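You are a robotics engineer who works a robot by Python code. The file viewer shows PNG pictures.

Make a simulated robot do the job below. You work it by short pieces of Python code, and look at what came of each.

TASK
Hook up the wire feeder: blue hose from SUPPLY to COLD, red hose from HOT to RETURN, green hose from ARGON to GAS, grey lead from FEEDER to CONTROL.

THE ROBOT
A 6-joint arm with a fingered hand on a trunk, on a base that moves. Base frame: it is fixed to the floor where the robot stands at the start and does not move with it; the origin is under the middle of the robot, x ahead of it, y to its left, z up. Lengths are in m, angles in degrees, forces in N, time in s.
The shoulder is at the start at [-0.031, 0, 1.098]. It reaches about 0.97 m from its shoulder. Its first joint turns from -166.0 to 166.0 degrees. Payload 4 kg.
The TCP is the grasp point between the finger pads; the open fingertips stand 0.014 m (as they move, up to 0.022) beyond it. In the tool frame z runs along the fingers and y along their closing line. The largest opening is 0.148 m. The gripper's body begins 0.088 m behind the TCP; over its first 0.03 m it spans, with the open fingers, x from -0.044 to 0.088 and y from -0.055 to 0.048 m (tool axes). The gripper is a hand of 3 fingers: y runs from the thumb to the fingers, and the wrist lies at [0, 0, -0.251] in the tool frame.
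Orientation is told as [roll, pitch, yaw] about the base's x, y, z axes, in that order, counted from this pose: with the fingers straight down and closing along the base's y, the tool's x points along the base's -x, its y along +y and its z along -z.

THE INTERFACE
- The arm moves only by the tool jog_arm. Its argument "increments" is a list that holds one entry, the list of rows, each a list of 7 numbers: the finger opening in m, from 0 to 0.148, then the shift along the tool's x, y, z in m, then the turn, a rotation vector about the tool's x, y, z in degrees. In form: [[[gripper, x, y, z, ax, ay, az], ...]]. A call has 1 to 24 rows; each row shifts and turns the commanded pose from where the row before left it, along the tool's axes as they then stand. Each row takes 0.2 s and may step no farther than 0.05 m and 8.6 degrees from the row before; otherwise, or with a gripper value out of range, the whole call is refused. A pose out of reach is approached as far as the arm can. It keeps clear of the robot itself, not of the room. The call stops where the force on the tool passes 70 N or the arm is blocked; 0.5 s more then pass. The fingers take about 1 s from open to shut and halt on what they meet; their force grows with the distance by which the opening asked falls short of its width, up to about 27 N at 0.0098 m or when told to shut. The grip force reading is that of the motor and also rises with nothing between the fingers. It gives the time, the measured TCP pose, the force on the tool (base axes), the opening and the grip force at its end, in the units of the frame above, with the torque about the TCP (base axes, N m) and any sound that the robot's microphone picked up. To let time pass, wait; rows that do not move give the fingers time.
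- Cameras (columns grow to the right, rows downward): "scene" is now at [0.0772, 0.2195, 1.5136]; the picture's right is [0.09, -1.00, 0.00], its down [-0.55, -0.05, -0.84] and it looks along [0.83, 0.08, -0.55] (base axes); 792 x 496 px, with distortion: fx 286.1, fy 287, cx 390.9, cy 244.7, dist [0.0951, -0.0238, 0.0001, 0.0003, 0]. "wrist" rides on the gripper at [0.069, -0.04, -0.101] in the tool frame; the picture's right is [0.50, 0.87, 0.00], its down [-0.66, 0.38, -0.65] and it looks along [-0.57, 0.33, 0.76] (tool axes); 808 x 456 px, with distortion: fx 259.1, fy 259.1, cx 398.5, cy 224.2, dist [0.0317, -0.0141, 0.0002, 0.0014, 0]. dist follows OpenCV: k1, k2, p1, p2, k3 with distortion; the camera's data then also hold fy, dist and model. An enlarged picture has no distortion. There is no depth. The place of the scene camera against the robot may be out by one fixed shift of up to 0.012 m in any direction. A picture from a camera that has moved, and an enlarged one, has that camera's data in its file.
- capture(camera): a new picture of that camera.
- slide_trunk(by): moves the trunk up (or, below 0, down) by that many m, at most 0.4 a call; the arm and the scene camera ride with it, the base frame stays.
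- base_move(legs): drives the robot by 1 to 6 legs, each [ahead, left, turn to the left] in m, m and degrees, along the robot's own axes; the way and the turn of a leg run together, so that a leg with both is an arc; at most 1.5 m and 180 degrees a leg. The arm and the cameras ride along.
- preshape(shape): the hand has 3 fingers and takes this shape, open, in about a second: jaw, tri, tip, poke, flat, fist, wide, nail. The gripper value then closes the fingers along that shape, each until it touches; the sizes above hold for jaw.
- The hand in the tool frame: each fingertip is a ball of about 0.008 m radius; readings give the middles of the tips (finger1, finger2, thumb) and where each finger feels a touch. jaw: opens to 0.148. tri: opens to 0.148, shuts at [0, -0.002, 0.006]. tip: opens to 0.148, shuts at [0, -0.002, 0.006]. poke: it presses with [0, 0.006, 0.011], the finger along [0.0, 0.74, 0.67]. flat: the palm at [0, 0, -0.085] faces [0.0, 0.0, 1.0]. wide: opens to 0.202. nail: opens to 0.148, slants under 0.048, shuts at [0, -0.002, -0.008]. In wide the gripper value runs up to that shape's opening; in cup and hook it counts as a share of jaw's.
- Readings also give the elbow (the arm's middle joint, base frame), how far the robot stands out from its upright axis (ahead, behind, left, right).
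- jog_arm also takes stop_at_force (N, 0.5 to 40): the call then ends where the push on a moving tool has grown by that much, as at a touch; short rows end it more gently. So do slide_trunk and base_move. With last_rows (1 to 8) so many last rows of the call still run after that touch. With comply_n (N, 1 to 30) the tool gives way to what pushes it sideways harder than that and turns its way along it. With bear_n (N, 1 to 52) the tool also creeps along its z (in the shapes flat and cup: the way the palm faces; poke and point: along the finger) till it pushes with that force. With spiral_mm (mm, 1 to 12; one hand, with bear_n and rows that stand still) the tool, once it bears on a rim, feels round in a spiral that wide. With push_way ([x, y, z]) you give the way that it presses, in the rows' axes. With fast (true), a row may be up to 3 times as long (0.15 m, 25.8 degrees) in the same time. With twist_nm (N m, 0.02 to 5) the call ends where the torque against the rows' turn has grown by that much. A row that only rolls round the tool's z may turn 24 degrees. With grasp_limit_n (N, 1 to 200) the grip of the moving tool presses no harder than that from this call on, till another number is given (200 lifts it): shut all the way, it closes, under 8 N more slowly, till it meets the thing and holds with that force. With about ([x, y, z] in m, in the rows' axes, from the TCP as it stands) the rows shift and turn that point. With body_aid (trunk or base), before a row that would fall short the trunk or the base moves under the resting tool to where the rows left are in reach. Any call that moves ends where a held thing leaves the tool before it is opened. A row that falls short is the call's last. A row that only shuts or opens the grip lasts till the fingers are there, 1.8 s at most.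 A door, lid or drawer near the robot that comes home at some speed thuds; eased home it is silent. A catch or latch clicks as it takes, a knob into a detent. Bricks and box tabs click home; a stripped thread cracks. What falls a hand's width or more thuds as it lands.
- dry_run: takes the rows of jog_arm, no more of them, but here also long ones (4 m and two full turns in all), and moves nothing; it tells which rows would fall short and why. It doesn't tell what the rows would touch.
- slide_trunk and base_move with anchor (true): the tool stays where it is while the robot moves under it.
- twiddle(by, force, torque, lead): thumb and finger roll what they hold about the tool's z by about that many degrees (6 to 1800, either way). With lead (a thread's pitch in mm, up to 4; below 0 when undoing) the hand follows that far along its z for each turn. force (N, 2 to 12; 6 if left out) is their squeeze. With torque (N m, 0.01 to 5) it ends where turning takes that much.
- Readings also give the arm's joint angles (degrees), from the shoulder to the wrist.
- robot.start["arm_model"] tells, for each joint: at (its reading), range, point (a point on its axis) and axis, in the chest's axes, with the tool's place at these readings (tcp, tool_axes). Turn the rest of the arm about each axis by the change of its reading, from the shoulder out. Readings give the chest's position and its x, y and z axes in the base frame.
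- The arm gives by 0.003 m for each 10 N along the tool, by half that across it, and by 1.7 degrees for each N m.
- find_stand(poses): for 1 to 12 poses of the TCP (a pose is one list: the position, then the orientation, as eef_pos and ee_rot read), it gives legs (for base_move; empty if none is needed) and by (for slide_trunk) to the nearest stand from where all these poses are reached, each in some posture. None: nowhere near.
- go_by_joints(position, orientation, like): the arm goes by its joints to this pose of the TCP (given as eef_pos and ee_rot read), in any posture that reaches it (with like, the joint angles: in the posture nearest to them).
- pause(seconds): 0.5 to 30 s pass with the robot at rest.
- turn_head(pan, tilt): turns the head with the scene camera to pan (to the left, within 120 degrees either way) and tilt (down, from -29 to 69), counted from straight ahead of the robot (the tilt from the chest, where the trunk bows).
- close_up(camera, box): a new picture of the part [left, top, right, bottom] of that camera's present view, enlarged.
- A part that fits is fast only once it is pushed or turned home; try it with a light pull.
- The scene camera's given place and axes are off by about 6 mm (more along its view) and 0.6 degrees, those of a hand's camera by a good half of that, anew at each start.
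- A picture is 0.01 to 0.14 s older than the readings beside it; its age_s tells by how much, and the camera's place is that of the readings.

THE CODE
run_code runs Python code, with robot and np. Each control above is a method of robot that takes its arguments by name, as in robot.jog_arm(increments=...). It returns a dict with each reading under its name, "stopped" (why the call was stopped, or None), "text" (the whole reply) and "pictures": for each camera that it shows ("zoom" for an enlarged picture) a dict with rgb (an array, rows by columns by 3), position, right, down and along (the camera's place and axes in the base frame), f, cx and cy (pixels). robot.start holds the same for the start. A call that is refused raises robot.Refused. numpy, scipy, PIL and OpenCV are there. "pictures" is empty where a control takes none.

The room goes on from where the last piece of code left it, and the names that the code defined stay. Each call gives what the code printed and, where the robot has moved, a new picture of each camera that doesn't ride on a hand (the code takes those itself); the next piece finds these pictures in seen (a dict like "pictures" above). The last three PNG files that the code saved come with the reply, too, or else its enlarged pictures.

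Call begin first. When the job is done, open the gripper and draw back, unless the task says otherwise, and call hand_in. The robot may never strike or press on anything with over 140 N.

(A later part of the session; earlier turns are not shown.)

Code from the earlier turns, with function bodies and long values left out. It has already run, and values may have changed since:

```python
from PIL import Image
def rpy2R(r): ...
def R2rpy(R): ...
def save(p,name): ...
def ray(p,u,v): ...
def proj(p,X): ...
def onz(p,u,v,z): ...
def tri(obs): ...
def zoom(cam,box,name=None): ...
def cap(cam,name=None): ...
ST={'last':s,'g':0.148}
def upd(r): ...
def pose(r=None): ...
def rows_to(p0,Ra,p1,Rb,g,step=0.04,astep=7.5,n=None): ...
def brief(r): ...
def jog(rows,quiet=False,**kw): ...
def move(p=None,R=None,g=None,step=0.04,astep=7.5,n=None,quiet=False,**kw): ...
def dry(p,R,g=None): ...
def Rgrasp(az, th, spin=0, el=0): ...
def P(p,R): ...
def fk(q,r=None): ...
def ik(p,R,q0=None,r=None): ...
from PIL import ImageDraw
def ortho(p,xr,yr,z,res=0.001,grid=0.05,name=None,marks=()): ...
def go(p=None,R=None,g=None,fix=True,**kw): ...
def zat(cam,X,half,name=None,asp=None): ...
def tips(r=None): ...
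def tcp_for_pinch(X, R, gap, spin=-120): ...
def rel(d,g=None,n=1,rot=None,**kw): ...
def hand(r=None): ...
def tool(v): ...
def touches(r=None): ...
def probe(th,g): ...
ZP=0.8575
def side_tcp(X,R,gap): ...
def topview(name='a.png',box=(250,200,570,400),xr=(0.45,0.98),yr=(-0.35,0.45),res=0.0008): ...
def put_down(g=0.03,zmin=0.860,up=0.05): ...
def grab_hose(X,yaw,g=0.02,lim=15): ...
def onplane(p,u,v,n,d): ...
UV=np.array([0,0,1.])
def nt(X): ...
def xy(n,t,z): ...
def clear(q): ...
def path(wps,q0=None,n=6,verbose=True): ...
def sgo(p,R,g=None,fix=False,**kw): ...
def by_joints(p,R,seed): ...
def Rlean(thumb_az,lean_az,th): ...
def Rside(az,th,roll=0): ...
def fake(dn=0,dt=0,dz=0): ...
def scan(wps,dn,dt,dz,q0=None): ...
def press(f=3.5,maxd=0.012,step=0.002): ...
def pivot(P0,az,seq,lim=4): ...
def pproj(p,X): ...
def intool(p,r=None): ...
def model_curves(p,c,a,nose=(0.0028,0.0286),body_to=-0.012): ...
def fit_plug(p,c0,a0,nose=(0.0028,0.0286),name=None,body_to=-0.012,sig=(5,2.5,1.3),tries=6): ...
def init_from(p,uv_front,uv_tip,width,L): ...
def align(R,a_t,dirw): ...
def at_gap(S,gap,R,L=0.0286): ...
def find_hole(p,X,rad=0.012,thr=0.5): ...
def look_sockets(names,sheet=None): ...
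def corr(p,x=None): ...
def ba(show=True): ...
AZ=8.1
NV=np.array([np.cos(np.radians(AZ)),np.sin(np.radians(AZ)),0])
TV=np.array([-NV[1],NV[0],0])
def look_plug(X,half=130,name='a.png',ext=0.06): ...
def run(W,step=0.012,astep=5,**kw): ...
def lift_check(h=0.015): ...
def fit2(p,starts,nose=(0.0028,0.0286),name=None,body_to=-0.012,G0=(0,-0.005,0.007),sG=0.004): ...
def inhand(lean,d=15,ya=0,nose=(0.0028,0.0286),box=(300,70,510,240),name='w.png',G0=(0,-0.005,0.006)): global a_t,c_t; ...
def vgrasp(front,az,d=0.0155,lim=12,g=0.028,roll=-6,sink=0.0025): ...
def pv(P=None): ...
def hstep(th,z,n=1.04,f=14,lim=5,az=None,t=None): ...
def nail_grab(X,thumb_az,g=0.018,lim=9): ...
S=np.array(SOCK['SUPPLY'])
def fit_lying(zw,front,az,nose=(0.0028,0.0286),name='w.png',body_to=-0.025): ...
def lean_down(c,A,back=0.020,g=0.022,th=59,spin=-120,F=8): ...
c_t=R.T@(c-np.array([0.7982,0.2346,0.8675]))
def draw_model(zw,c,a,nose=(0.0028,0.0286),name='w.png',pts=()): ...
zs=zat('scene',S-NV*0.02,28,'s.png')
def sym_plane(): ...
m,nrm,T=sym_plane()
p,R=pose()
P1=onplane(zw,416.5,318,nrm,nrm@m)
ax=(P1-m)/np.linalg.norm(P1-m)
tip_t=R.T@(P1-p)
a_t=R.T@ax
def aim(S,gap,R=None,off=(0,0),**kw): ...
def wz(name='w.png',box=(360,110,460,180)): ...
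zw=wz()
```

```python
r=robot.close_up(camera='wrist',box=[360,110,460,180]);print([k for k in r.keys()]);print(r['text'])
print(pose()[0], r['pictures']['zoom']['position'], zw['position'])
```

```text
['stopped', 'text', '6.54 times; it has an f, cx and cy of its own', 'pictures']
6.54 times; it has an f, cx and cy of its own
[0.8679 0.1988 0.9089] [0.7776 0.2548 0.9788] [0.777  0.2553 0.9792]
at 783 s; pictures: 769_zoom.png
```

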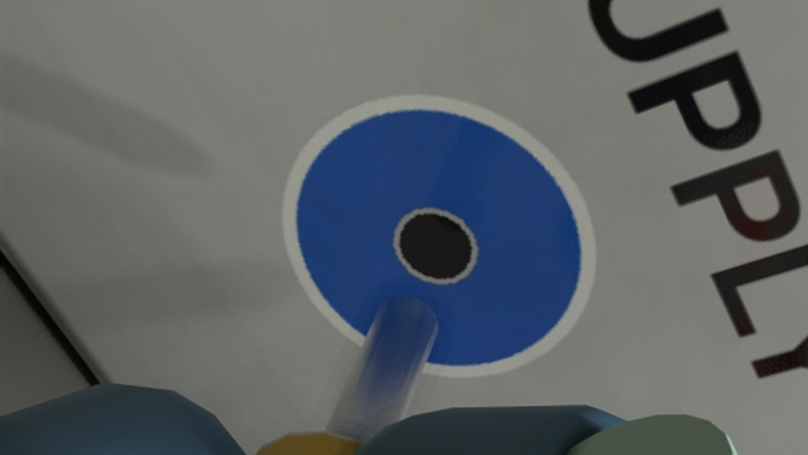

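```python
def still(n=1,**kw): return jog([[ST['g'],0,0,0,0,0,0]]*n,**kw)
still()
zr=zoom('wrist',(360,110,460,180));zw=corr(zr)
p,R=pose();print('cam in tool',R.T@(zr['position']-p))
def set_tip(zw,u,v,u2=None,v2=None):
    global tip_t,a_t
    p,R=pose();m,nrm,T=sym_plane()
    P1=onplane(zw,u,v,nrm,nrm@m);ax=(P1-m)/np.linalg.norm(P1-m);print('tip-S',nt(P1)-nt(S),'axis via tips',nt(ax),'len',np.linalg.norm(P1-m))
    if u2 is not None:
        P2=onplane(zw,u2,v2,nrm,nrm@m);print('axis via image',nt((P1-P2)/np.linalg.norm(P1-P2)))
    tip_t=R.T@(P1-p);a_t=R.T@ax
set_tip(zw,410,319,363,430)
zw=wz()
```

```text
t 783.6 pos [0.8679, 0.1989, 0.9089] rot [54.3, 54.5, -112.3] F [-0.7, 0.5, -0.8] T [0.01, -0.02, 0.02] gap 0.0124 gf 7.1 J [-18.5, 38.3, 0.0, 123.3, 19.3, -61.6, 53.7]  
cam in tool [ 0.067  -0.0399 -0.1005]
tip-S [-0.0144  0.0009  0.0016] axis via tips [0.9997 0.0193 0.0172] len 0.04288824463460457
axis via image [0.9998 0.0189 0.0062]
[410. 319.] [365. 423.] [438. 246.] tip-S [-0.0144  0.0009  0.0016]
at 784 s; pictures: scene, w.png
```

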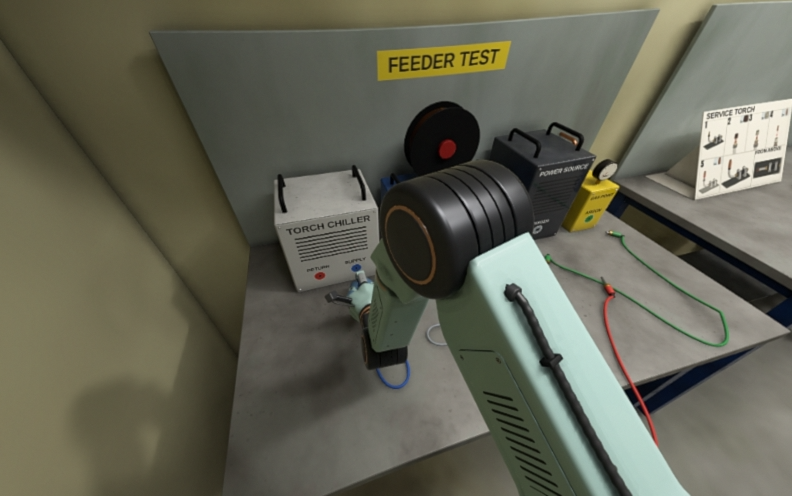

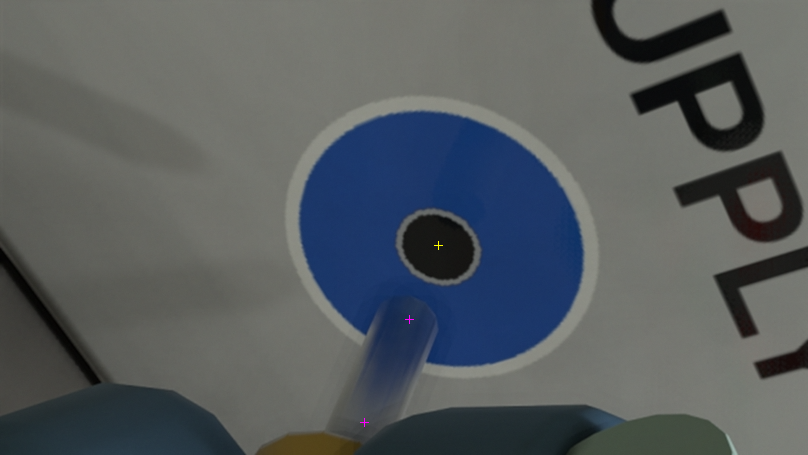

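```python
p,R=pose()
r=move(p+NV*0.010-TV*0.0003-UV*0.0007,R,step=0.0025,stop_at_force=2)
still();zw=wz('w1.png')
p,R=pose()
r=move(p+NV*0.008,R,step=0.001,stop_at_force=2)
still(2);hand();zw=wz()
```

```text
t 785.5 pos [0.8774, 0.1992, 0.9078] rot [54.3, 54.5, -112.3] F [-0.6, -0.1, -0.3] T [0.01, 0.01, 0.03] gap 0.0139 gf 7.8 J [-18.0, 38.9, 0.0, 121.6, 18.9, -60.5, 53.6] STOP: stopped in row 5: the force on the tool changed by as much as was asked; the commanded pose now lies on the row's line, as far along as the tool got
t 785.9 pos [0.8773, 0.1992, 0.9077] rot [54.3, 54.5, -112.3] F [-0.1, 0.3, -0.8] T [0.0, -0.01, 0.0] gap 0.0126 gf 7.0 J [-18.0, 38.9, 0.0, 121.7, 18.9, -60.5, 53.6]  
[414. 314.] [369. 417.] [423. 283.] tip-S [-0.005  -0.0001  0.0004]
t 786.9 pos [0.877, 0.1987, 0.9079] rot [54.3, 54.5, -112.3] F [-0.9, -0.2, -1.0] T [0.02, -0.01, -0.01] gap 0.013 gf 8.0 J [-18.0, 38.8, 0.0, 121.6, 18.9, -60.4, 53.5] STOP: stopped in row 3: the force on the tool changed by as much as was asked; the commanded pose now lies on the row's line, as far along as the tool got
t 787.5 pos [0.8769, 0.1987, 0.9078] rot [54.3, 54.5, -112.3] F [-1.3, 0.3, 0.1] T [-0.02, 0.01, -0.01] gap 0.0129 gf 6.9 J [-18.0, 38.8, 0.0, 121.7, 18.9, -60.4, 53.5]  
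tips [[0.0083, 0.0037, 0.0055], [-0.0129, 0.0084, 0.0062], [0.0, -0.0157, 0.0055]] touch ['touch: [[0.0022, 0.0005, 0.0072], [-0.0101, 0.004, 0.0064], [-0.002, -0.01, 0.0048]]']
[410. 333.] [365. 436.] [418. 296.] tip-S [-0.0055 -0.0005  0.0005]
at 788 s; pictures: scene, w1.png, w.png
```

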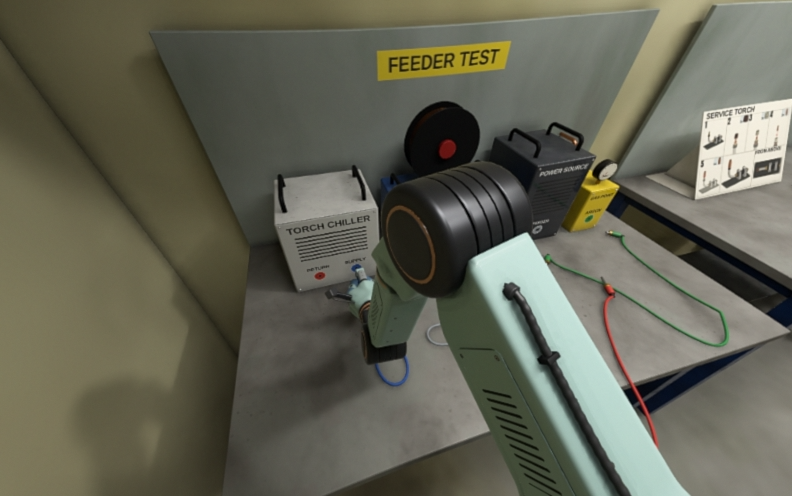

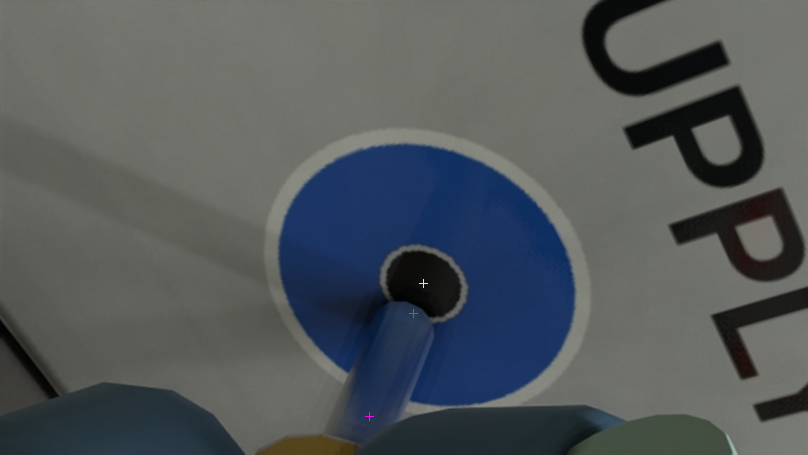

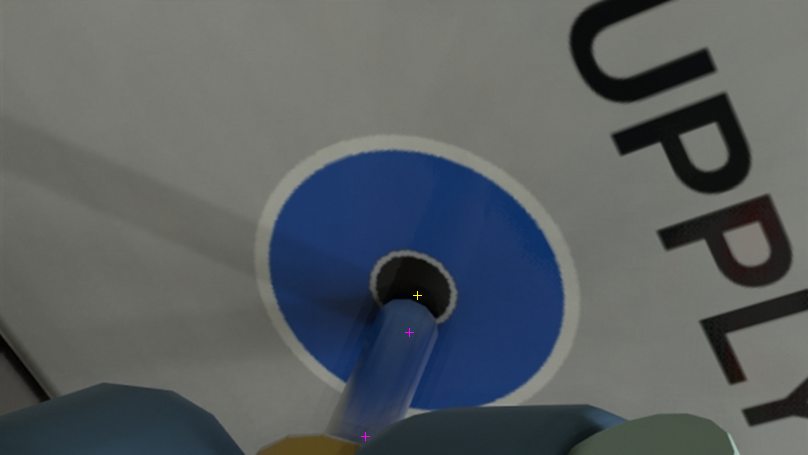

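```python
NP=0.9475
def pan_off(zw,tip,hole):
    d=onplane(zw,*hole,NV,NP)-onplane(zw,*tip,NV,NP);print('offset',nt(d));return d
d=pan_off(zw,(407,323),(413,289))
p,R=pose();p_touch=p.copy()
rel(-NV*0.0015,quiet=True);rel(d,quiet=True);still()
zw=wz('w1.png')
p,R=pose()
r=move(p+NV*0.008,R,step=0.001,stop_at_force=2.5)
still(2);hand();zw=wz();print('depth',nt(pose()[0]-p_touch))
```

```text
offset [0.     0.0033 0.0025]
t 788.9 pos [0.8769, 0.203, 0.9108] rot [54.3, 54.5, -112.3] F [0.2, 0.7, -0.2] T [0.01, 0.0, -0.01] gap 0.0129 gf 6.6 J [-18.4, 38.4, 0.0, 121.7, 19.5, -60.1, 53.2]  
[412. 319.] [367. 423.] [413. 330.] tip-S [-0.0049  0.0037  0.0035]
t 790.9 pos [0.8825, 0.2047, 0.9119] rot [54.0, 54.6, -112.4] F [0.0, -0.1, -0.3] T [-0.04, 0.02, 0.01] gap 0.0129 gf 7.0 J [-18.2, 38.6, 0.0, 120.3, 19.6, -59.0, 52.8]  
t 791.5 pos [0.8825, 0.2048, 0.912] rot [54.0, 54.6, -112.4] F [-0.9, -0.5, -0.6] T [0.02, 0.05, -0.03] gap 0.013 gf 7.8 J [-18.2, 38.6, 0.0, 120.3, 19.5, -59.0, 52.8]  
tips [[0.0083, 0.0037, 0.0055], [-0.0129, 0.0084, 0.0062], [0.0, -0.0157, 0.0055]] touch ['touch: [[0.002, 0.0013, 0.0074], [-0.0102, 0.0046, 0.0058], [-0.0018, -0.0099, 0.0048]]']
[396. 324.] [350. 429.] [377. 383.] tip-S [0.0009 0.0049 0.0047]
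depth [0.0064 0.0053 0.0042]
at 792 s; pictures: scene, w1.png, w.png
```

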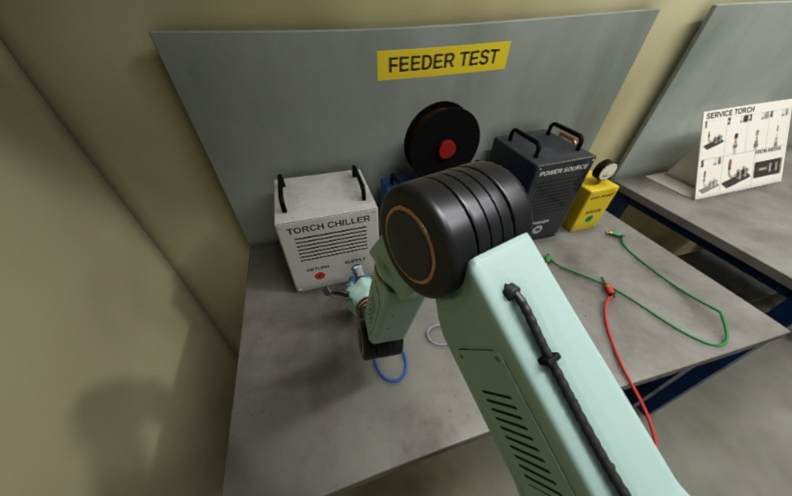

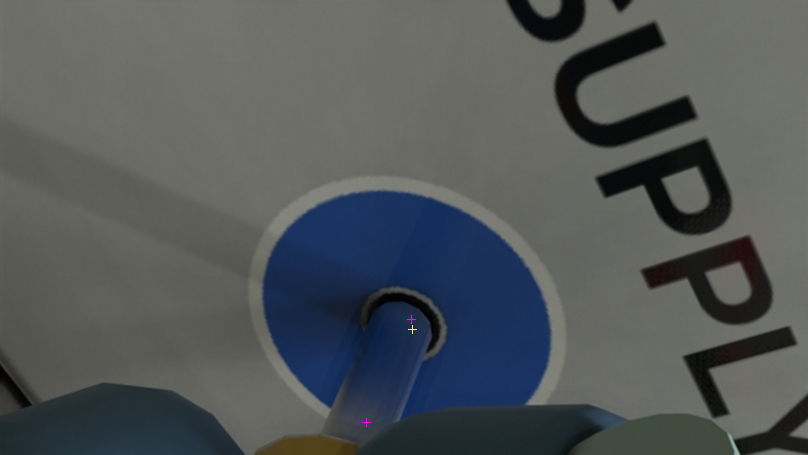

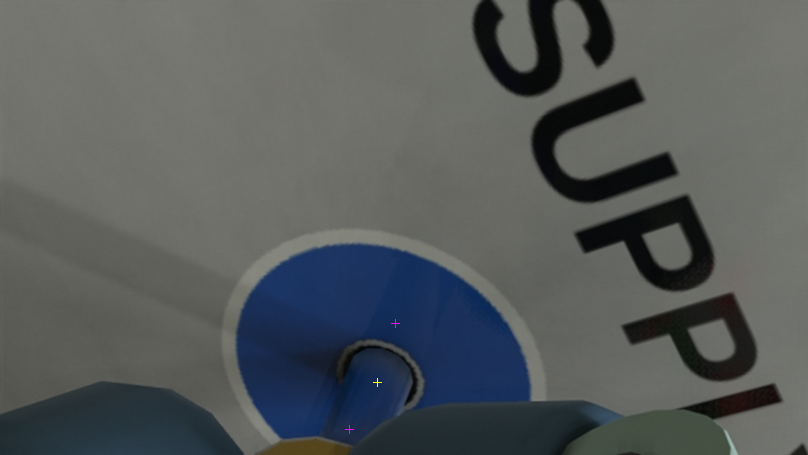

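```python
m,nrm,T=sym_plane();print('low mid - S',nt(m)-nt(S),'top',nt(T[0])-nt(S))
def axview(S,depth,name='w.png',box=(330,120,480,230),nose=(0.0025,0.0255)):
    zw=corr(zoom('wrist',box));draw_model(zw,S-NV*(nose[1]-depth),NV,nose,name,[S]);return zw
zw=axview(S,0.0065)
```

```text
low mid - S [-0.0418  0.0041  0.0038] top [-0.0365  0.0051  0.0194]
at 792 s; pictures: w.png
```

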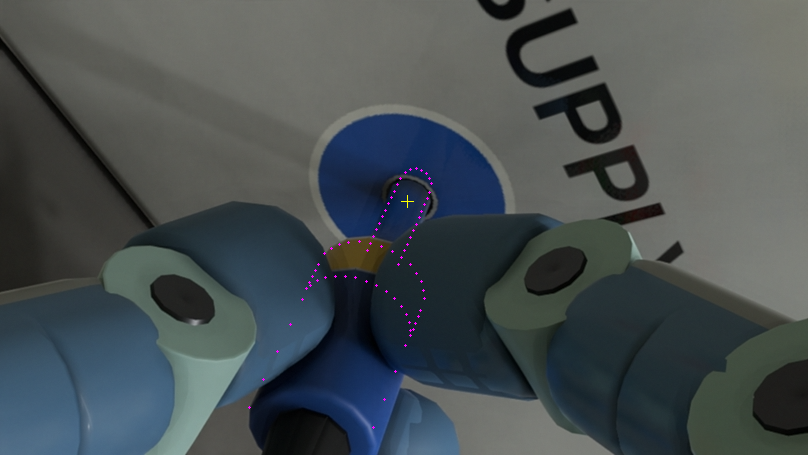

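```python
p,R=pose()
r=move(p+NV*0.022-TV*0.003-UV*0.003,R,step=0.0015,stop_at_force=5);hand()
print([l for l in r['text'].split('\n') if 'sound' in l or 'click' in l])
still(2);hand();print('depth',nt(pose()[0]-p_touch))
zw=corr(zoom('wrist',(330,120,480,230),'w.png'))
```

```text
t 793.0 pos [0.8857, 0.2042, 0.9103] rot [54.0, 54.6, -112.4] F [-1.4, -0.9, -0.9] T [-0.05, 0.03, -0.03] gap 0.0133 gf 10.0 J [-18.1, 38.8, 0.0, 119.9, 19.4, -58.8, 52.8] STOP: stopped in row 5: the force on the tool changed by as much as was asked; the commanded pose now lies on the row's line, as far along as the tool got
tips [[0.007, 0.0039, 0.0051], [-0.0129, 0.0084, 0.0062], [0.0005, -0.0138, 0.005]] touch ['touch: [[0.0023, 0.0008, 0.0072], [-0.0106, 0.0044, 0.006], [-0.002, -0.0101, 0.0043]]']
[]
t 793.5 pos [0.8857, 0.2042, 0.9103] rot [54.1, 54.6, -112.4] F [-2.1, -0.8, -1.7] T [-0.01, 0.03, -0.02] gap 0.013 gf 10.1 J [-18.1, 38.8, 0.0, 119.9, 19.4, -58.8, 52.8]  
tips [[0.007, 0.0039, 0.0051], [-0.0129, 0.0084, 0.0062], [0.0005, -0.0138, 0.005]] touch ['touch: [[0.0022, 0.001, 0.0064], [-0.0104, 0.0036, 0.0051], [-0.002, -0.0106, 0.0051]]']
depth [0.0095 0.0042 0.0025]
at 794 s; pictures: scene, w.png
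```

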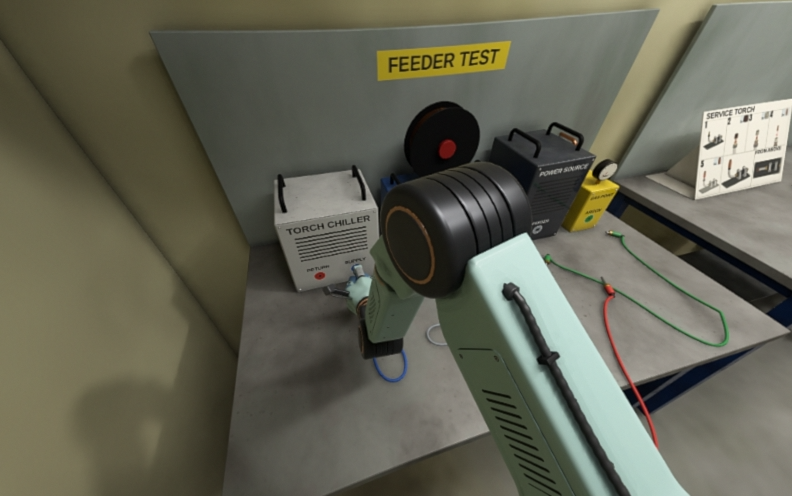

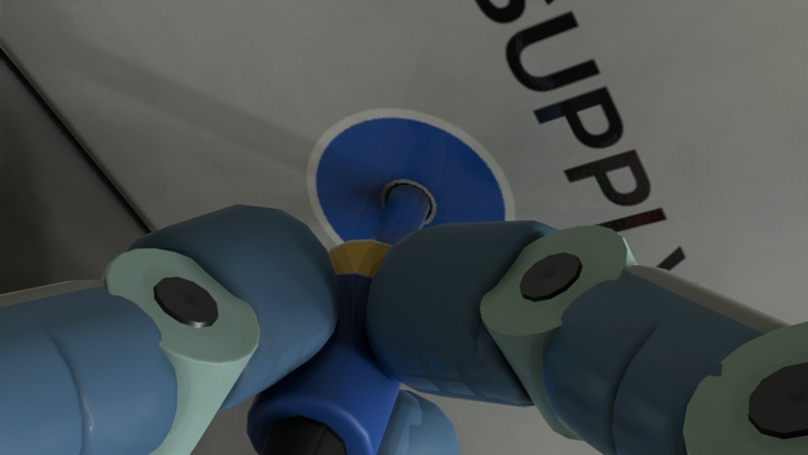

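```python
def fN(r=None):
    r=r or ST['last'];return np.round(nt(np.array(r['ft_force'])),1)
def snd(r):
    keys=['clock','eef_pos','ee_rot','ft_force','wrist_torque','finger_gap','gripper_force','shape','fingertips','joint angles','elbow','joints allow','trunk travel','robot x','stands out','chest','head pan','touch']
    o=[l for l in r['text'].split('\n') if not any(l.startswith(k) for k in keys)]
    if o: print('  >>',o)
r=rel(-UV*0.002-TV*0.001,quiet=True,grasp_limit_n=14);r=still(3);snd(r);print(fN())
for k in range(5):
    r=jog([[0.0]+tool(NV*0.001)+[0,0,0]]*2+[[0.0,0,0,0,0,0,0]]*2,quiet=True);snd(r)
    print('depth',nt(pose()[0]-p_touch),'F',fN(),'gap',r['finger_gap'],r['gripper_force'],r['stopped'])
    if fN()[0]<-9: break
hand()
zw=corr(zoom('wrist',(330,120,480,230),'w.png'))
```

```text
t 795.3 pos [0.8864, 0.2035, 0.9094] rot [54.1, 54.6, -112.2] F [-1.0, -0.9, 0.5] T [-0.02, -0.06, 0.04] gap 0.0127 gf 11.3 J [-18.0, 39.1, 0.0, 119.8, 19.3, -59.0, 52.9]  
  >> ['mean force: [-2.03, -0.62, 0.39]']
[-1.1 -0.8  0.5]
  >> ['mean force: [-2.49, -1.22, 0.0]']
depth [0.0112 0.004  0.001 ] F [-3.4 -0.6 -0.6] gap 0.014 14.2 None
  >> ['mean force: [-4.62, -0.39, 0.15]']
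depth [0.0119 0.0038 0.0012] F [-4.7 -0.4  0.1] gap 0.0134 14.1 None
  >> ['mean force: [-2.99, -0.62, 0.23]']
depth [0.016  0.0028 0.0011] F [-3.5 -0.1 -0.1] gap 0.0133 13.7 None
  >> ['mean force: [-4.57, -0.6, -0.11]']
depth [0.0146 0.0028 0.0019] F [-4.2  1.   0.6] gap 0.0134 13.9 None
  >> ['mean force: [-4.66, 0.02, -0.36]']
depth [0.0176 0.0021 0.0017] F [-4.4  0.9  0.2] gap 0.0145 14.5 None
tips [[0.007, 0.0039, 0.0049], [-0.0135, 0.0084, 0.0046], [0.0005, -0.0138, 0.005]] touch ['touch: [[0.0024, 0.0009, 0.0061], [-0.0102, 0.0041, 0.0056], [-0.002, -0.0097, 0.0041]]']
at 802 s; pictures: scene, w.png
```

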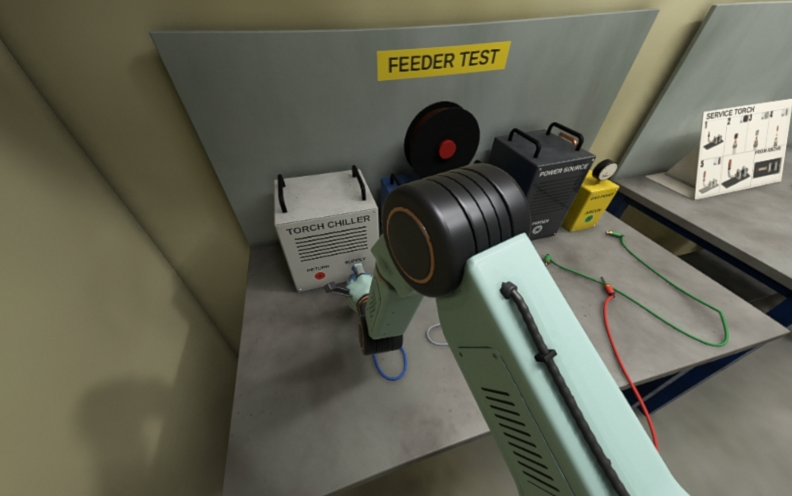

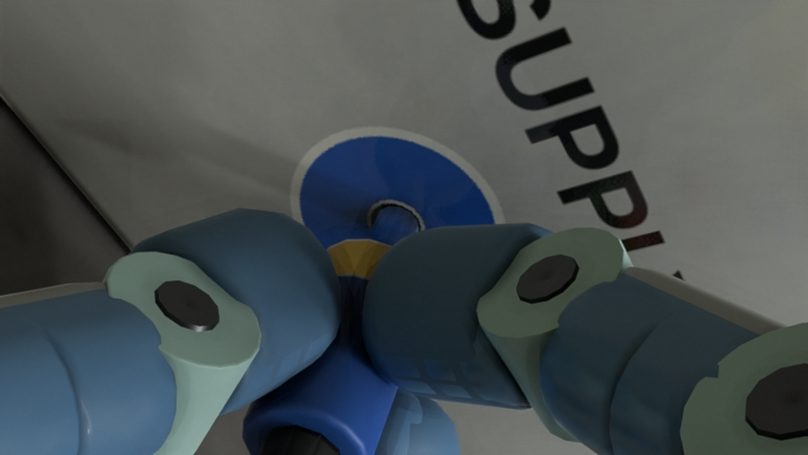

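```python
def meanF(r=None):
    r=r or ST['last'];return np.round(nt(np.array(r.get('mean force',r['ft_force']))),1)
def push_steps(n,fmax=12,d=0.002):
    for k in range(n):
        r=jog([[ST['g']]+tool(NV*d/2)+[0,0,0]]*2+[[ST['g'],0,0,0,0,0,0]]*2,quiet=True)
        o=[l for l in r['text'].split('\n') if 'sound' in l.lower() or 'click' in l.lower() or 'hear' in l.lower()]
        print('depth',nt(pose()[0]-p_touch),'F',meanF(),'gap',r['finger_gap'],r['gripper_force'],r['stopped'],o)
        if meanF()[0]<-fmax or r['stopped']: break
    return r
r=push_steps(6);print(r['text'])
zw=corr(zoom('wrist',(330,120,480,230),'w.png'))
```

```text
depth [0.0198 0.0028 0.0015] F [-6.8 -0.3 -1.6] gap 0.014 14.0 None []
depth [0.0198 0.0021 0.001 ] F [-8.1 -0.2 -0.2] gap 0.0132 14.0 None []
depth [0.0213 0.0021 0.002 ] F [-10.    0.2   0.3] gap 0.0132 14.0 None []
depth [0.0211 0.0033 0.0015] F [-12.5  -0.6   0. ] gap 0.0137 14.0 None []
clock: 807.0
eef_pos: [0.8973, 0.2049, 0.9093]
ee_rot: [53.8, 54.5, -112.6]
ft_force: [-12.7, -1.9, 0.7]
mean force: [-12.32, -2.34, 0.0]
wrist_torque: [-0.01, 0.04, 0.0]
finger_gap: 0.0137
gripper_force: 14.0
shape: tri
fingertips: [[0.0061, 0.0025, 0.0045], [-0.0135, 0.0084, 0.0046], [0.0005, -0.0138, 0.005]]
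touch: [[0.0008, 0.0018, 0.0061], [-0.0114, 0.0049, 0.005], [-0.0017, -0.0097, 0.0051]]
joint angles: [-17.4, 39.6, 0.0, 117.5, 18.9, -56.9, 52.4]
elbow: [0.5617, 0.1099, 1.3208]
joints allow a turn about the tool's z of: [120.0, -220.0]
trunk travel left (down, up): [-0.25, 0.067]
robot x, y, heading: [0.3084, -0.0024, 6.7]
stands out: [0.627, 0.294, 0.353, 0.26]
chest position: [0.2472, -0.0093, 1.1034]
chest axes: [[0.9812, 0.1173, -0.1531], [-0.1187, 0.9929, 0.0001], [0.1521, 0.0181, 0.9882]]
head pan, tilt: [-15.1, 42.1]
at 807 s; pictures: scene, w.png
```

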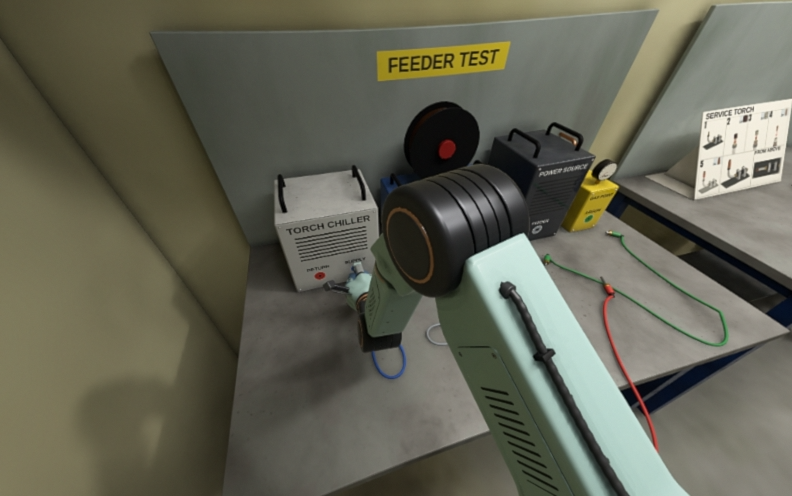

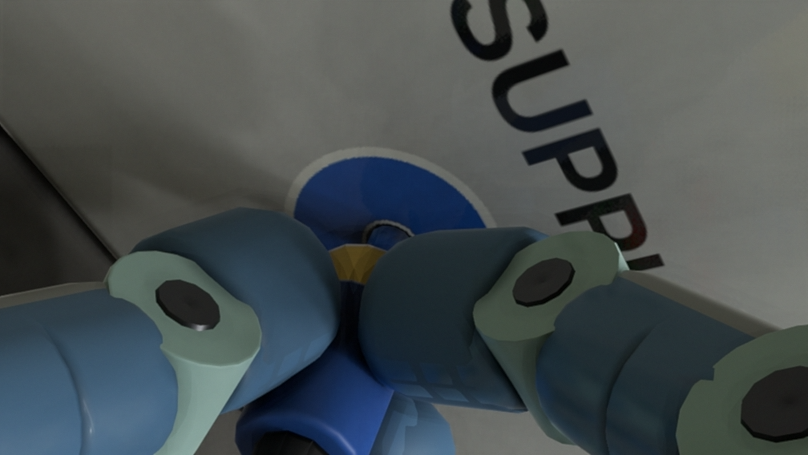

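```python
r=still(2,grasp_limit_n=22)
r=push_steps(6,fmax=24);hand()
zw=corr(zoom('wrist',(330,120,480,230),'w.png'))
```

```text
t 807.9 pos [0.8977, 0.205, 0.9094] rot [53.8, 54.5, -112.5] F [-12.1, -1.9, 0.3] T [0.03, 0.04, 0.03] gap 0.0141 gf 21.8 J [-17.4, 39.7, 0.0, 117.4, 19.0, -57.0, 52.4]  
depth [0.0249 0.0046 0.0015] F [-11.4  -0.4  -0.1] gap 0.0141 21.9 None []
depth [0.0254 0.0048 0.0014] F [-11.2  -1.1   0. ] gap 0.014 21.4 None []
depth [0.0276 0.0024 0.001 ] F [-11.    0.5  -0.2] gap 0.0141 22.0 None []
depth [0.0301 0.0028 0.0009] F [-11.    0.2  -0.5] gap 0.0141 22.4 None []
depth [0.0313 0.0027 0.0016] F [-11.8   0.1  -1.6] gap 0.014 21.8 None ['heard: snap']
depth [0.0317 0.0028 0.0018] F [-16.1  -0.5  -1.9] gap 0.0146 21.6 None []
tips [[0.0055, 0.0037, 0.0035], [-0.0135, 0.0084, 0.0046], [-0.0005, -0.0129, 0.0039]] touch ['touch: [[0.0014, 0.0011, 0.0059], [-0.011, 0.0033, 0.0052], [-0.0025, -0.0097, 0.0043]]']
at 816 s; pictures: scene, w.png
```

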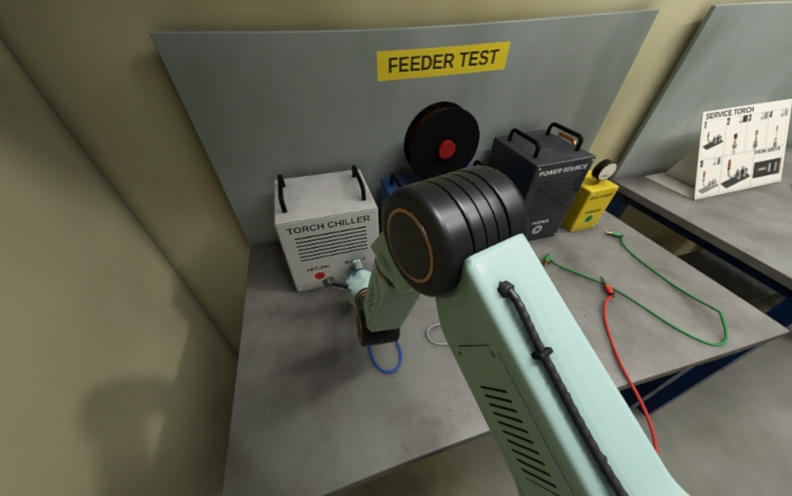

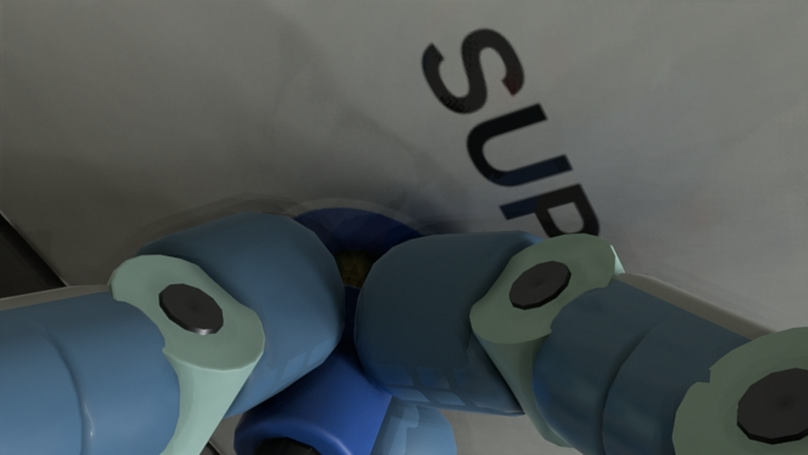

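```python
def pull_test(fp=5,n=10):
    for k in range(n):
        r=jog([[ST['g']]+tool(-NV*0.00075)+[0,0,0]]*2+[[ST['g'],0,0,0,0,0,0]]*2,quiet=True)
        o=[l for l in r['text'].split('\n') if 'heard' in l.lower()]
        print('depth',nt(pose()[0]-p_touch),'F',meanF(),'gap',r['finger_gap'],r['stopped'],o)
        if meanF()[0]>fp or r['stopped'] or o: break
    return r
r=pull_test(4)
```

```text
depth [0.0317 0.0027 0.0018] F [-12.8  -2.   -2.7] gap 0.0146 None []
depth [0.0314 0.0026 0.0018] F [-10.   -1.2  -2.6] gap 0.0142 None []
depth [0.0313 0.0025 0.0019] F [-8.  -1.2 -2.2] gap 0.0142 None []
depth [0.0311 0.0026 0.0017] F [-6.2 -1.2 -1.2] gap 0.0142 None []
depth [0.0313 0.0024 0.0014] F [-1.2 -0.5 -0.9] gap 0.0139 None []
depth [0.0308 0.0026 0.0013] F [ 0.9 -1.3 -0.4] gap 0.0125 None []
depth [0.0308 0.0027 0.0016] F [ 4.5 -0.1 -1.9] gap 0.0129 None []
at 825 s; pictures: scene
```

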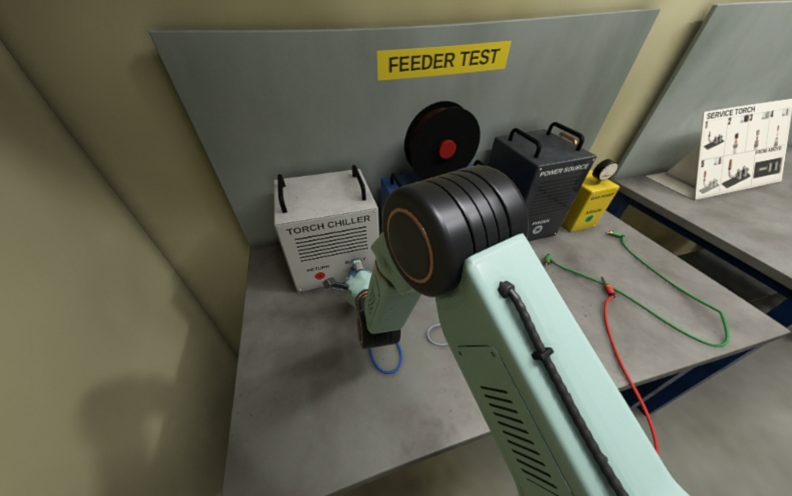

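```python
r=jog([[0.0]+tool(NV*0.001)+[0,0,0]],quiet=True)
r=jog([[0.022,0,0,0,0,0,0]]*3);snd(r)
r=rel(-NV*0.012+UV*0.002,0.024,n=4,stop_at_force=6);snd(r)
r=rel(-NV*0.03+UV*0.035,0.032,n=6,stop_at_force=6);snd(r)
r=rel(-NV*0.01+UV*0.03-TV*0.04,0.04,n=4);snd(r)
cap('wrist','w.png');zw=corr(zat('wrist',S,70,'w1.png'))
```

```text
t 827.0 pos [0.9062, 0.206, 0.9097] rot [54.2, 54.7, -112.3] F [-0.2, 0.3, 1.3] T [0.01, -0.03, 0.0] gap 0.0212 gf 0.0 J [-17.1, 40.0, 0.0, 116.2, 18.8, -56.3, 52.2]  
  >> ['mean force: [0.9, -0.17, 0.03]']
t 828.2 pos [0.8948, 0.2044, 0.9121] rot [54.2, 54.7, -112.3] F [0.1, -0.2, -0.1] T [0.0, 0.01, 0.01] gap 0.0243 gf 0.1 J [-17.6, 39.0, 0.0, 118.5, 19.1, -57.6, 52.5]  
t 830.5 pos [0.8627, 0.1997, 0.9469] rot [54.2, 54.7, -112.3] F [-0.9, -0.1, -0.6] T [0.0, 0.0, 0.01] gap 0.0315 gf 0.0 J [-18.9, 32.1, 0.0, 125.5, 20.6, -57.9, 52.0]  
t 831.7 pos [0.8597, 0.1587, 0.9777] rot [54.1, 54.5, -112.2] F [-0.2, -0.2, 0.7] T [0.02, -0.01, 0.03] gap 0.0394 gf 0.3 J [-13.9, 25.8, 0.0, 129.9, 15.1, -55.5, 53.6]
at 832 s; pictures: scene, w.png, w1.png
```

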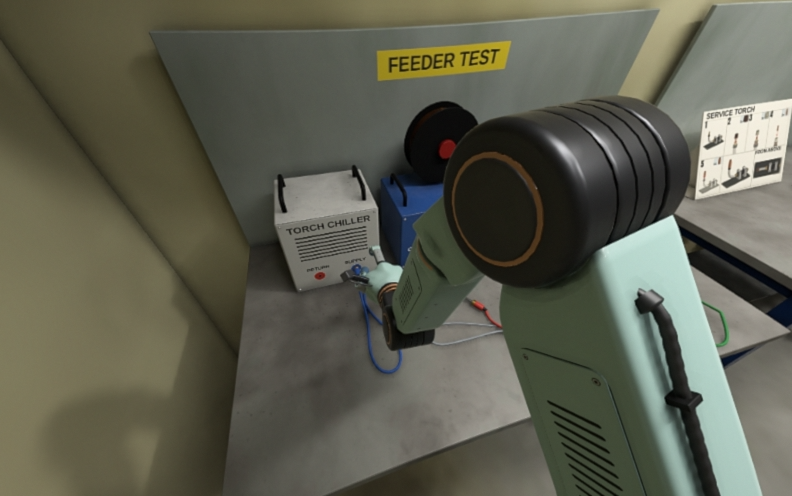

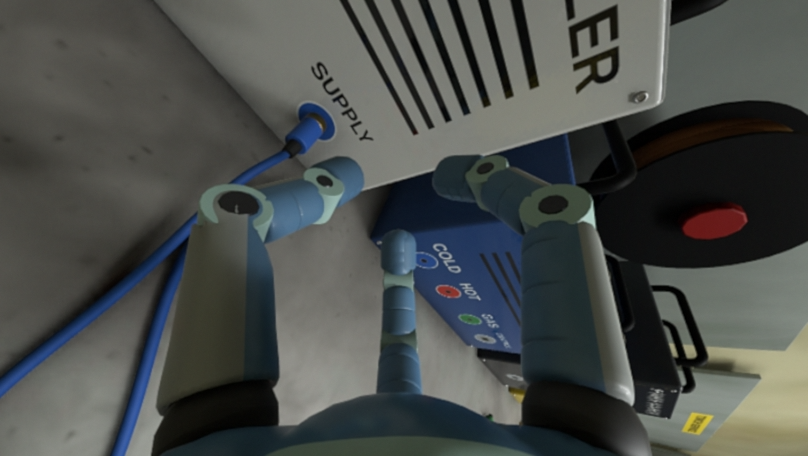

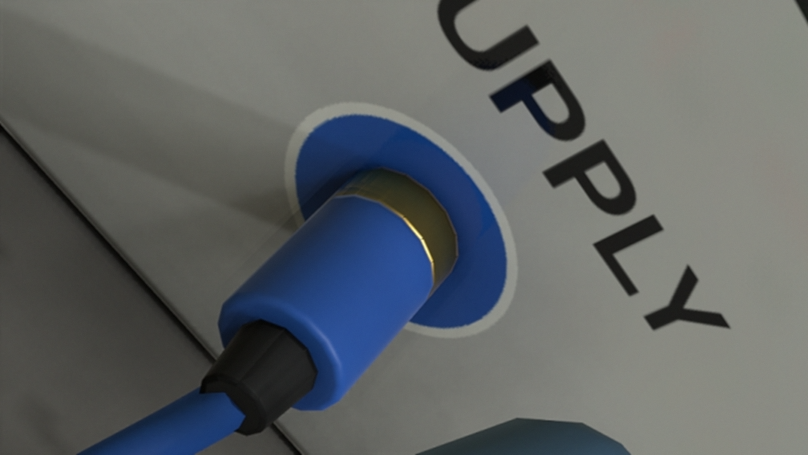

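```python
R=Rgrasp(AZ,50,-120)
sgo(np.array([0.76,0.12,0.98]),R,0.12)
w=corr(cap('wrist','w.png'))
ortho(w,(0.55,0.98),(-0.15,0.35),ZP,0.0006,0.05,'a.png');
```

```text
t 832.9 pos [0.7588, 0.1199, 0.9805] rot [30.9, 41.8, -129.9] F [0.0, -0.4, -0.1] T [-0.02, -0.02, 0.01] gap 0.1196 gf 0.0 J [-12.6, 7.4, 0.0, 141.9, 20.2, -29.5, 48.1]
at 833 s; pictures: scene, w.png, a.png
```

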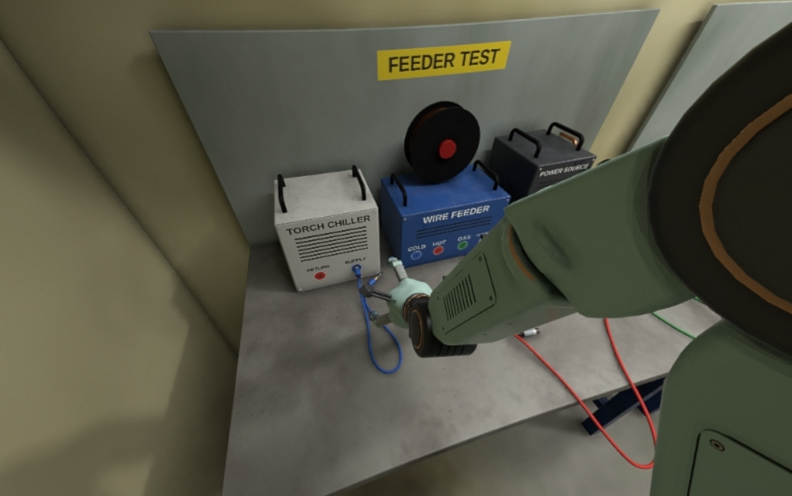

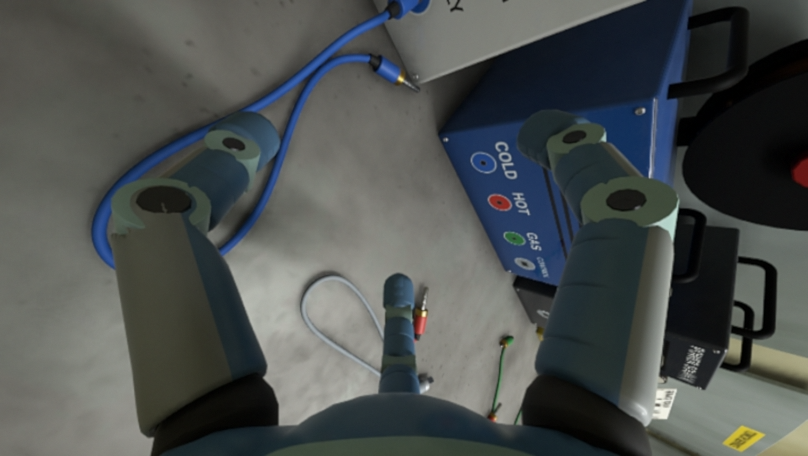

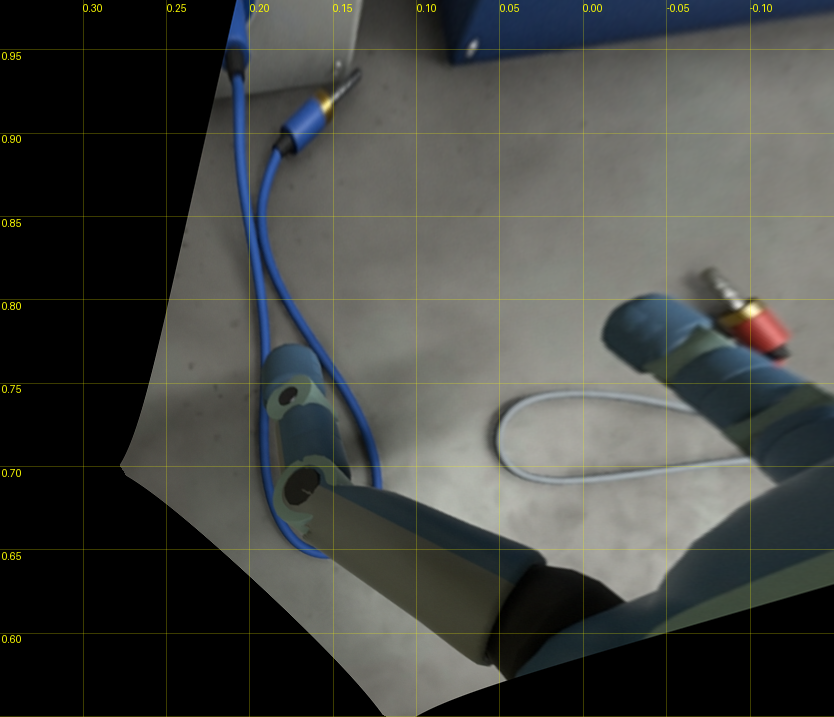

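```python
jog([[0.04,0,0,0,0,0,0]]*2,quiet=True)
r=robot.preshape(shape='nail');upd(r);ST['g']=0.148
jog([[0.03,0,0,0,0,0,0]]*2,quiet=True)
Rn=Rgrasp(125,0,0)
for seed in ([0,20,0,130,0,40,0],[0,20,0,130,0,40,100],[0,20,0,130,0,40,-100]):
    print(ik(np.array([0.75,0.147,0.95]),Rn,seed))
```

```text
(array([-11.624 ,  20.3567,   0.    , 103.2407,  -2.4094,  47.7215,  74.9201]), np.float64(1.7769284325733766e-12))
(array([-11.624 ,  20.3567,   0.    , 103.2407,  -2.4094,  47.7215,  74.9201]), np.float64(9.376677060068151e-08))
(array([-11.624 ,  20.3567,   0.    , 103.2407,  -2.4094,  47.7215,  74.9201]), np.float64(8.477432817300214e-11))
at 839 s; pictures: scene
```

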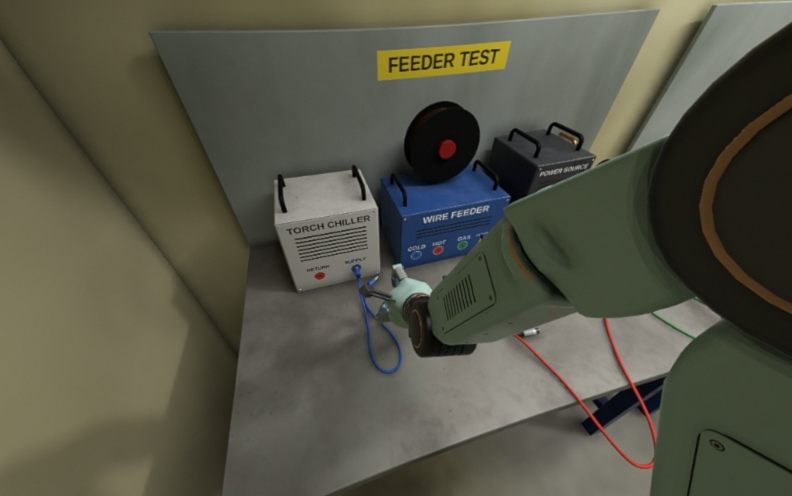

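```python
by_joints(np.array([0.75,0.147,0.98]),Rn,[-11,20,0,103,-2,47,75])
sgo(np.array([0.765,0.155,0.905]),Rn,0.03,fix=True)
zw=look_plug([0.77,0.16],half=160,ext=0.07)
```

```text
target q [-12.  18.   0. 102.  -2.  52.  75.] 0.0
clear 0.117
t 841.1 pos [0.7493, 0.1461, 0.98] rot [0.1, 0.1, -145.1] F [-0.1, 0.3, 0.5] T [-0.02, 0.03, -0.01] gap 0.0289 gf 0.1 J [-11.8, 17.8, 0.0, 101.9, -2.3, 51.5, 74.9]  
t 842.4 pos [0.7657, 0.1557, 0.9052] rot [-0.2, -0.4, -144.9] F [-0.6, 0.5, -0.2] T [-0.03, 0.02, -0.01] gap 0.0289 gf 0.1 J [-11.9, 27.0, 0.0, 100.6, -2.4, 44.1, 75.3]
at 842 s; pictures: scene, w.png, a.png
```

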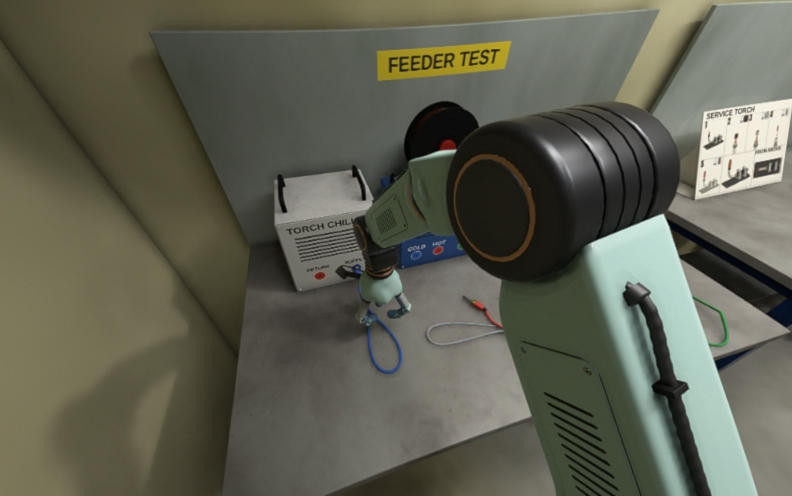

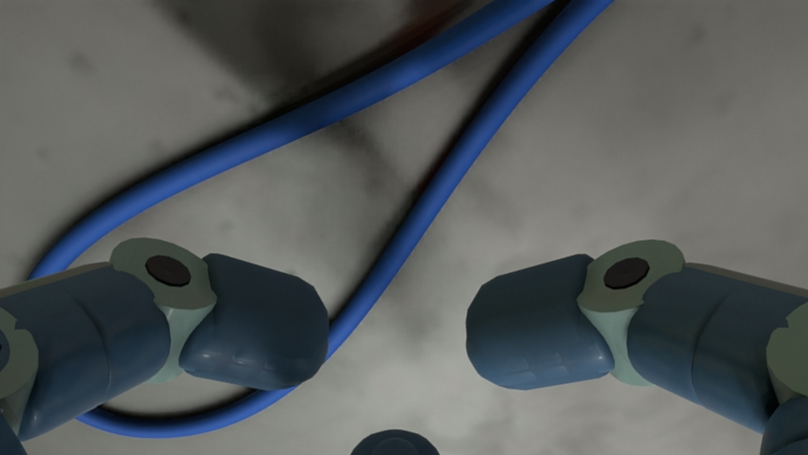

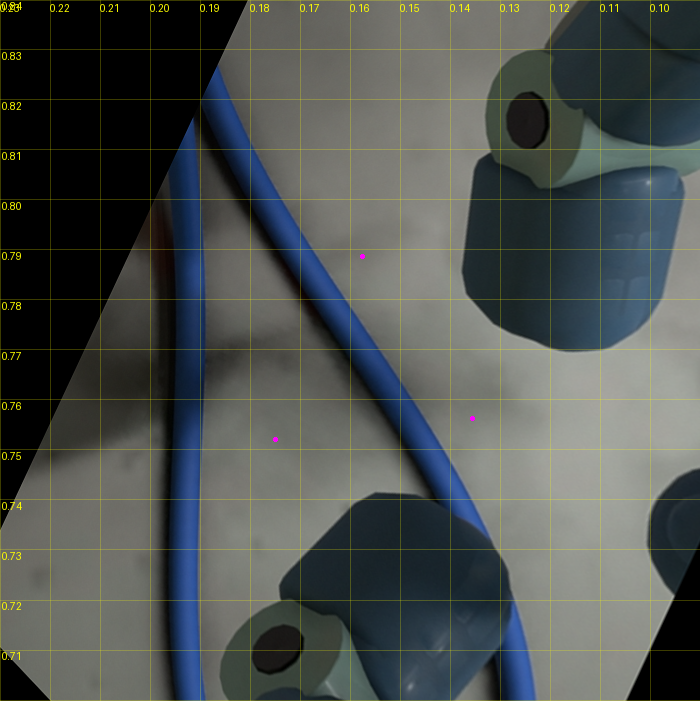

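```python
def nail_grab(X,thumb_az,g=0.018,lim=9):
    R=Rgrasp(thumb_az,0,0);T=np.array([X[0],X[1],0.85])-R@np.array([0,-0.003,0])
    sgo(T+[0,0,0.018],R,g,fix=True)
    r=move(T+[0,0,-0.006],R,g,step=0.003,stop_at_force=3,quiet=True)
    r=jog([[0.0,0,0,0,0,0,0]]*6,grasp_limit_n=lim,bear_n=3,quiet=True)
    r=rel([0,0,0.018],0.0,n=3);hand()
    if 'touch: [-, -, -]' in r['text'] or r['finger_gap']<0.0008: raise RuntimeError('no hose')
nail_grab((0.765,0.154),125)
run([(xy(0.735,0.0,0.868),Rgrasp(115,0,0)),(xy(0.715,-0.028,0.868),Rgrasp(100,0,0)),(xy(0.675,-0.035,0.868),Rgrasp(95,0,0))])
hand();topview('a.png')
```

```text
t 843.6 pos [0.7667, 0.1505, 0.8698] rot [-0.3, 0.2, -145.0] F [0.4, -1.2, -0.4] T [0.01, -0.01, 0.01] gap 0.0167 gf 0.2 J [-11.1, 30.3, 0.0, 102.0, -2.2, 38.8, 74.4]  
t 848.5 pos [0.7669, 0.1523, 0.8664] rot [0.1, 0.0, -145.0] F [0.4, -0.5, -0.4] T [-0.02, -0.01, -0.05] gap 0.0025 gf 9.0 J [-11.3, 30.9, 0.0, 101.6, -2.9, 38.8, 75.2]  
tips [[0.0105, 0.0064, -0.0068], [-0.0091, 0.0059, -0.007], [0.0, -0.01, -0.0071]] touch []
t 852.6 pos [0.6743, 0.0611, 0.8679] rot [-0.1, 0.1, -175.0] F [0.3, 0.2, -0.1] T [0.03, 0.0, 0.01] gap 0.0023 gf 9.0 J [-2.8, 19.3, 0.0, 124.7, -0.9, 27.1, 95.4]  
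tips [[0.0098, 0.0055, -0.0068], [-0.0077, 0.0047, -0.0077], [0.0, -0.01, -0.0071]] touch []
at 853 s; pictures: scene, a.png
```

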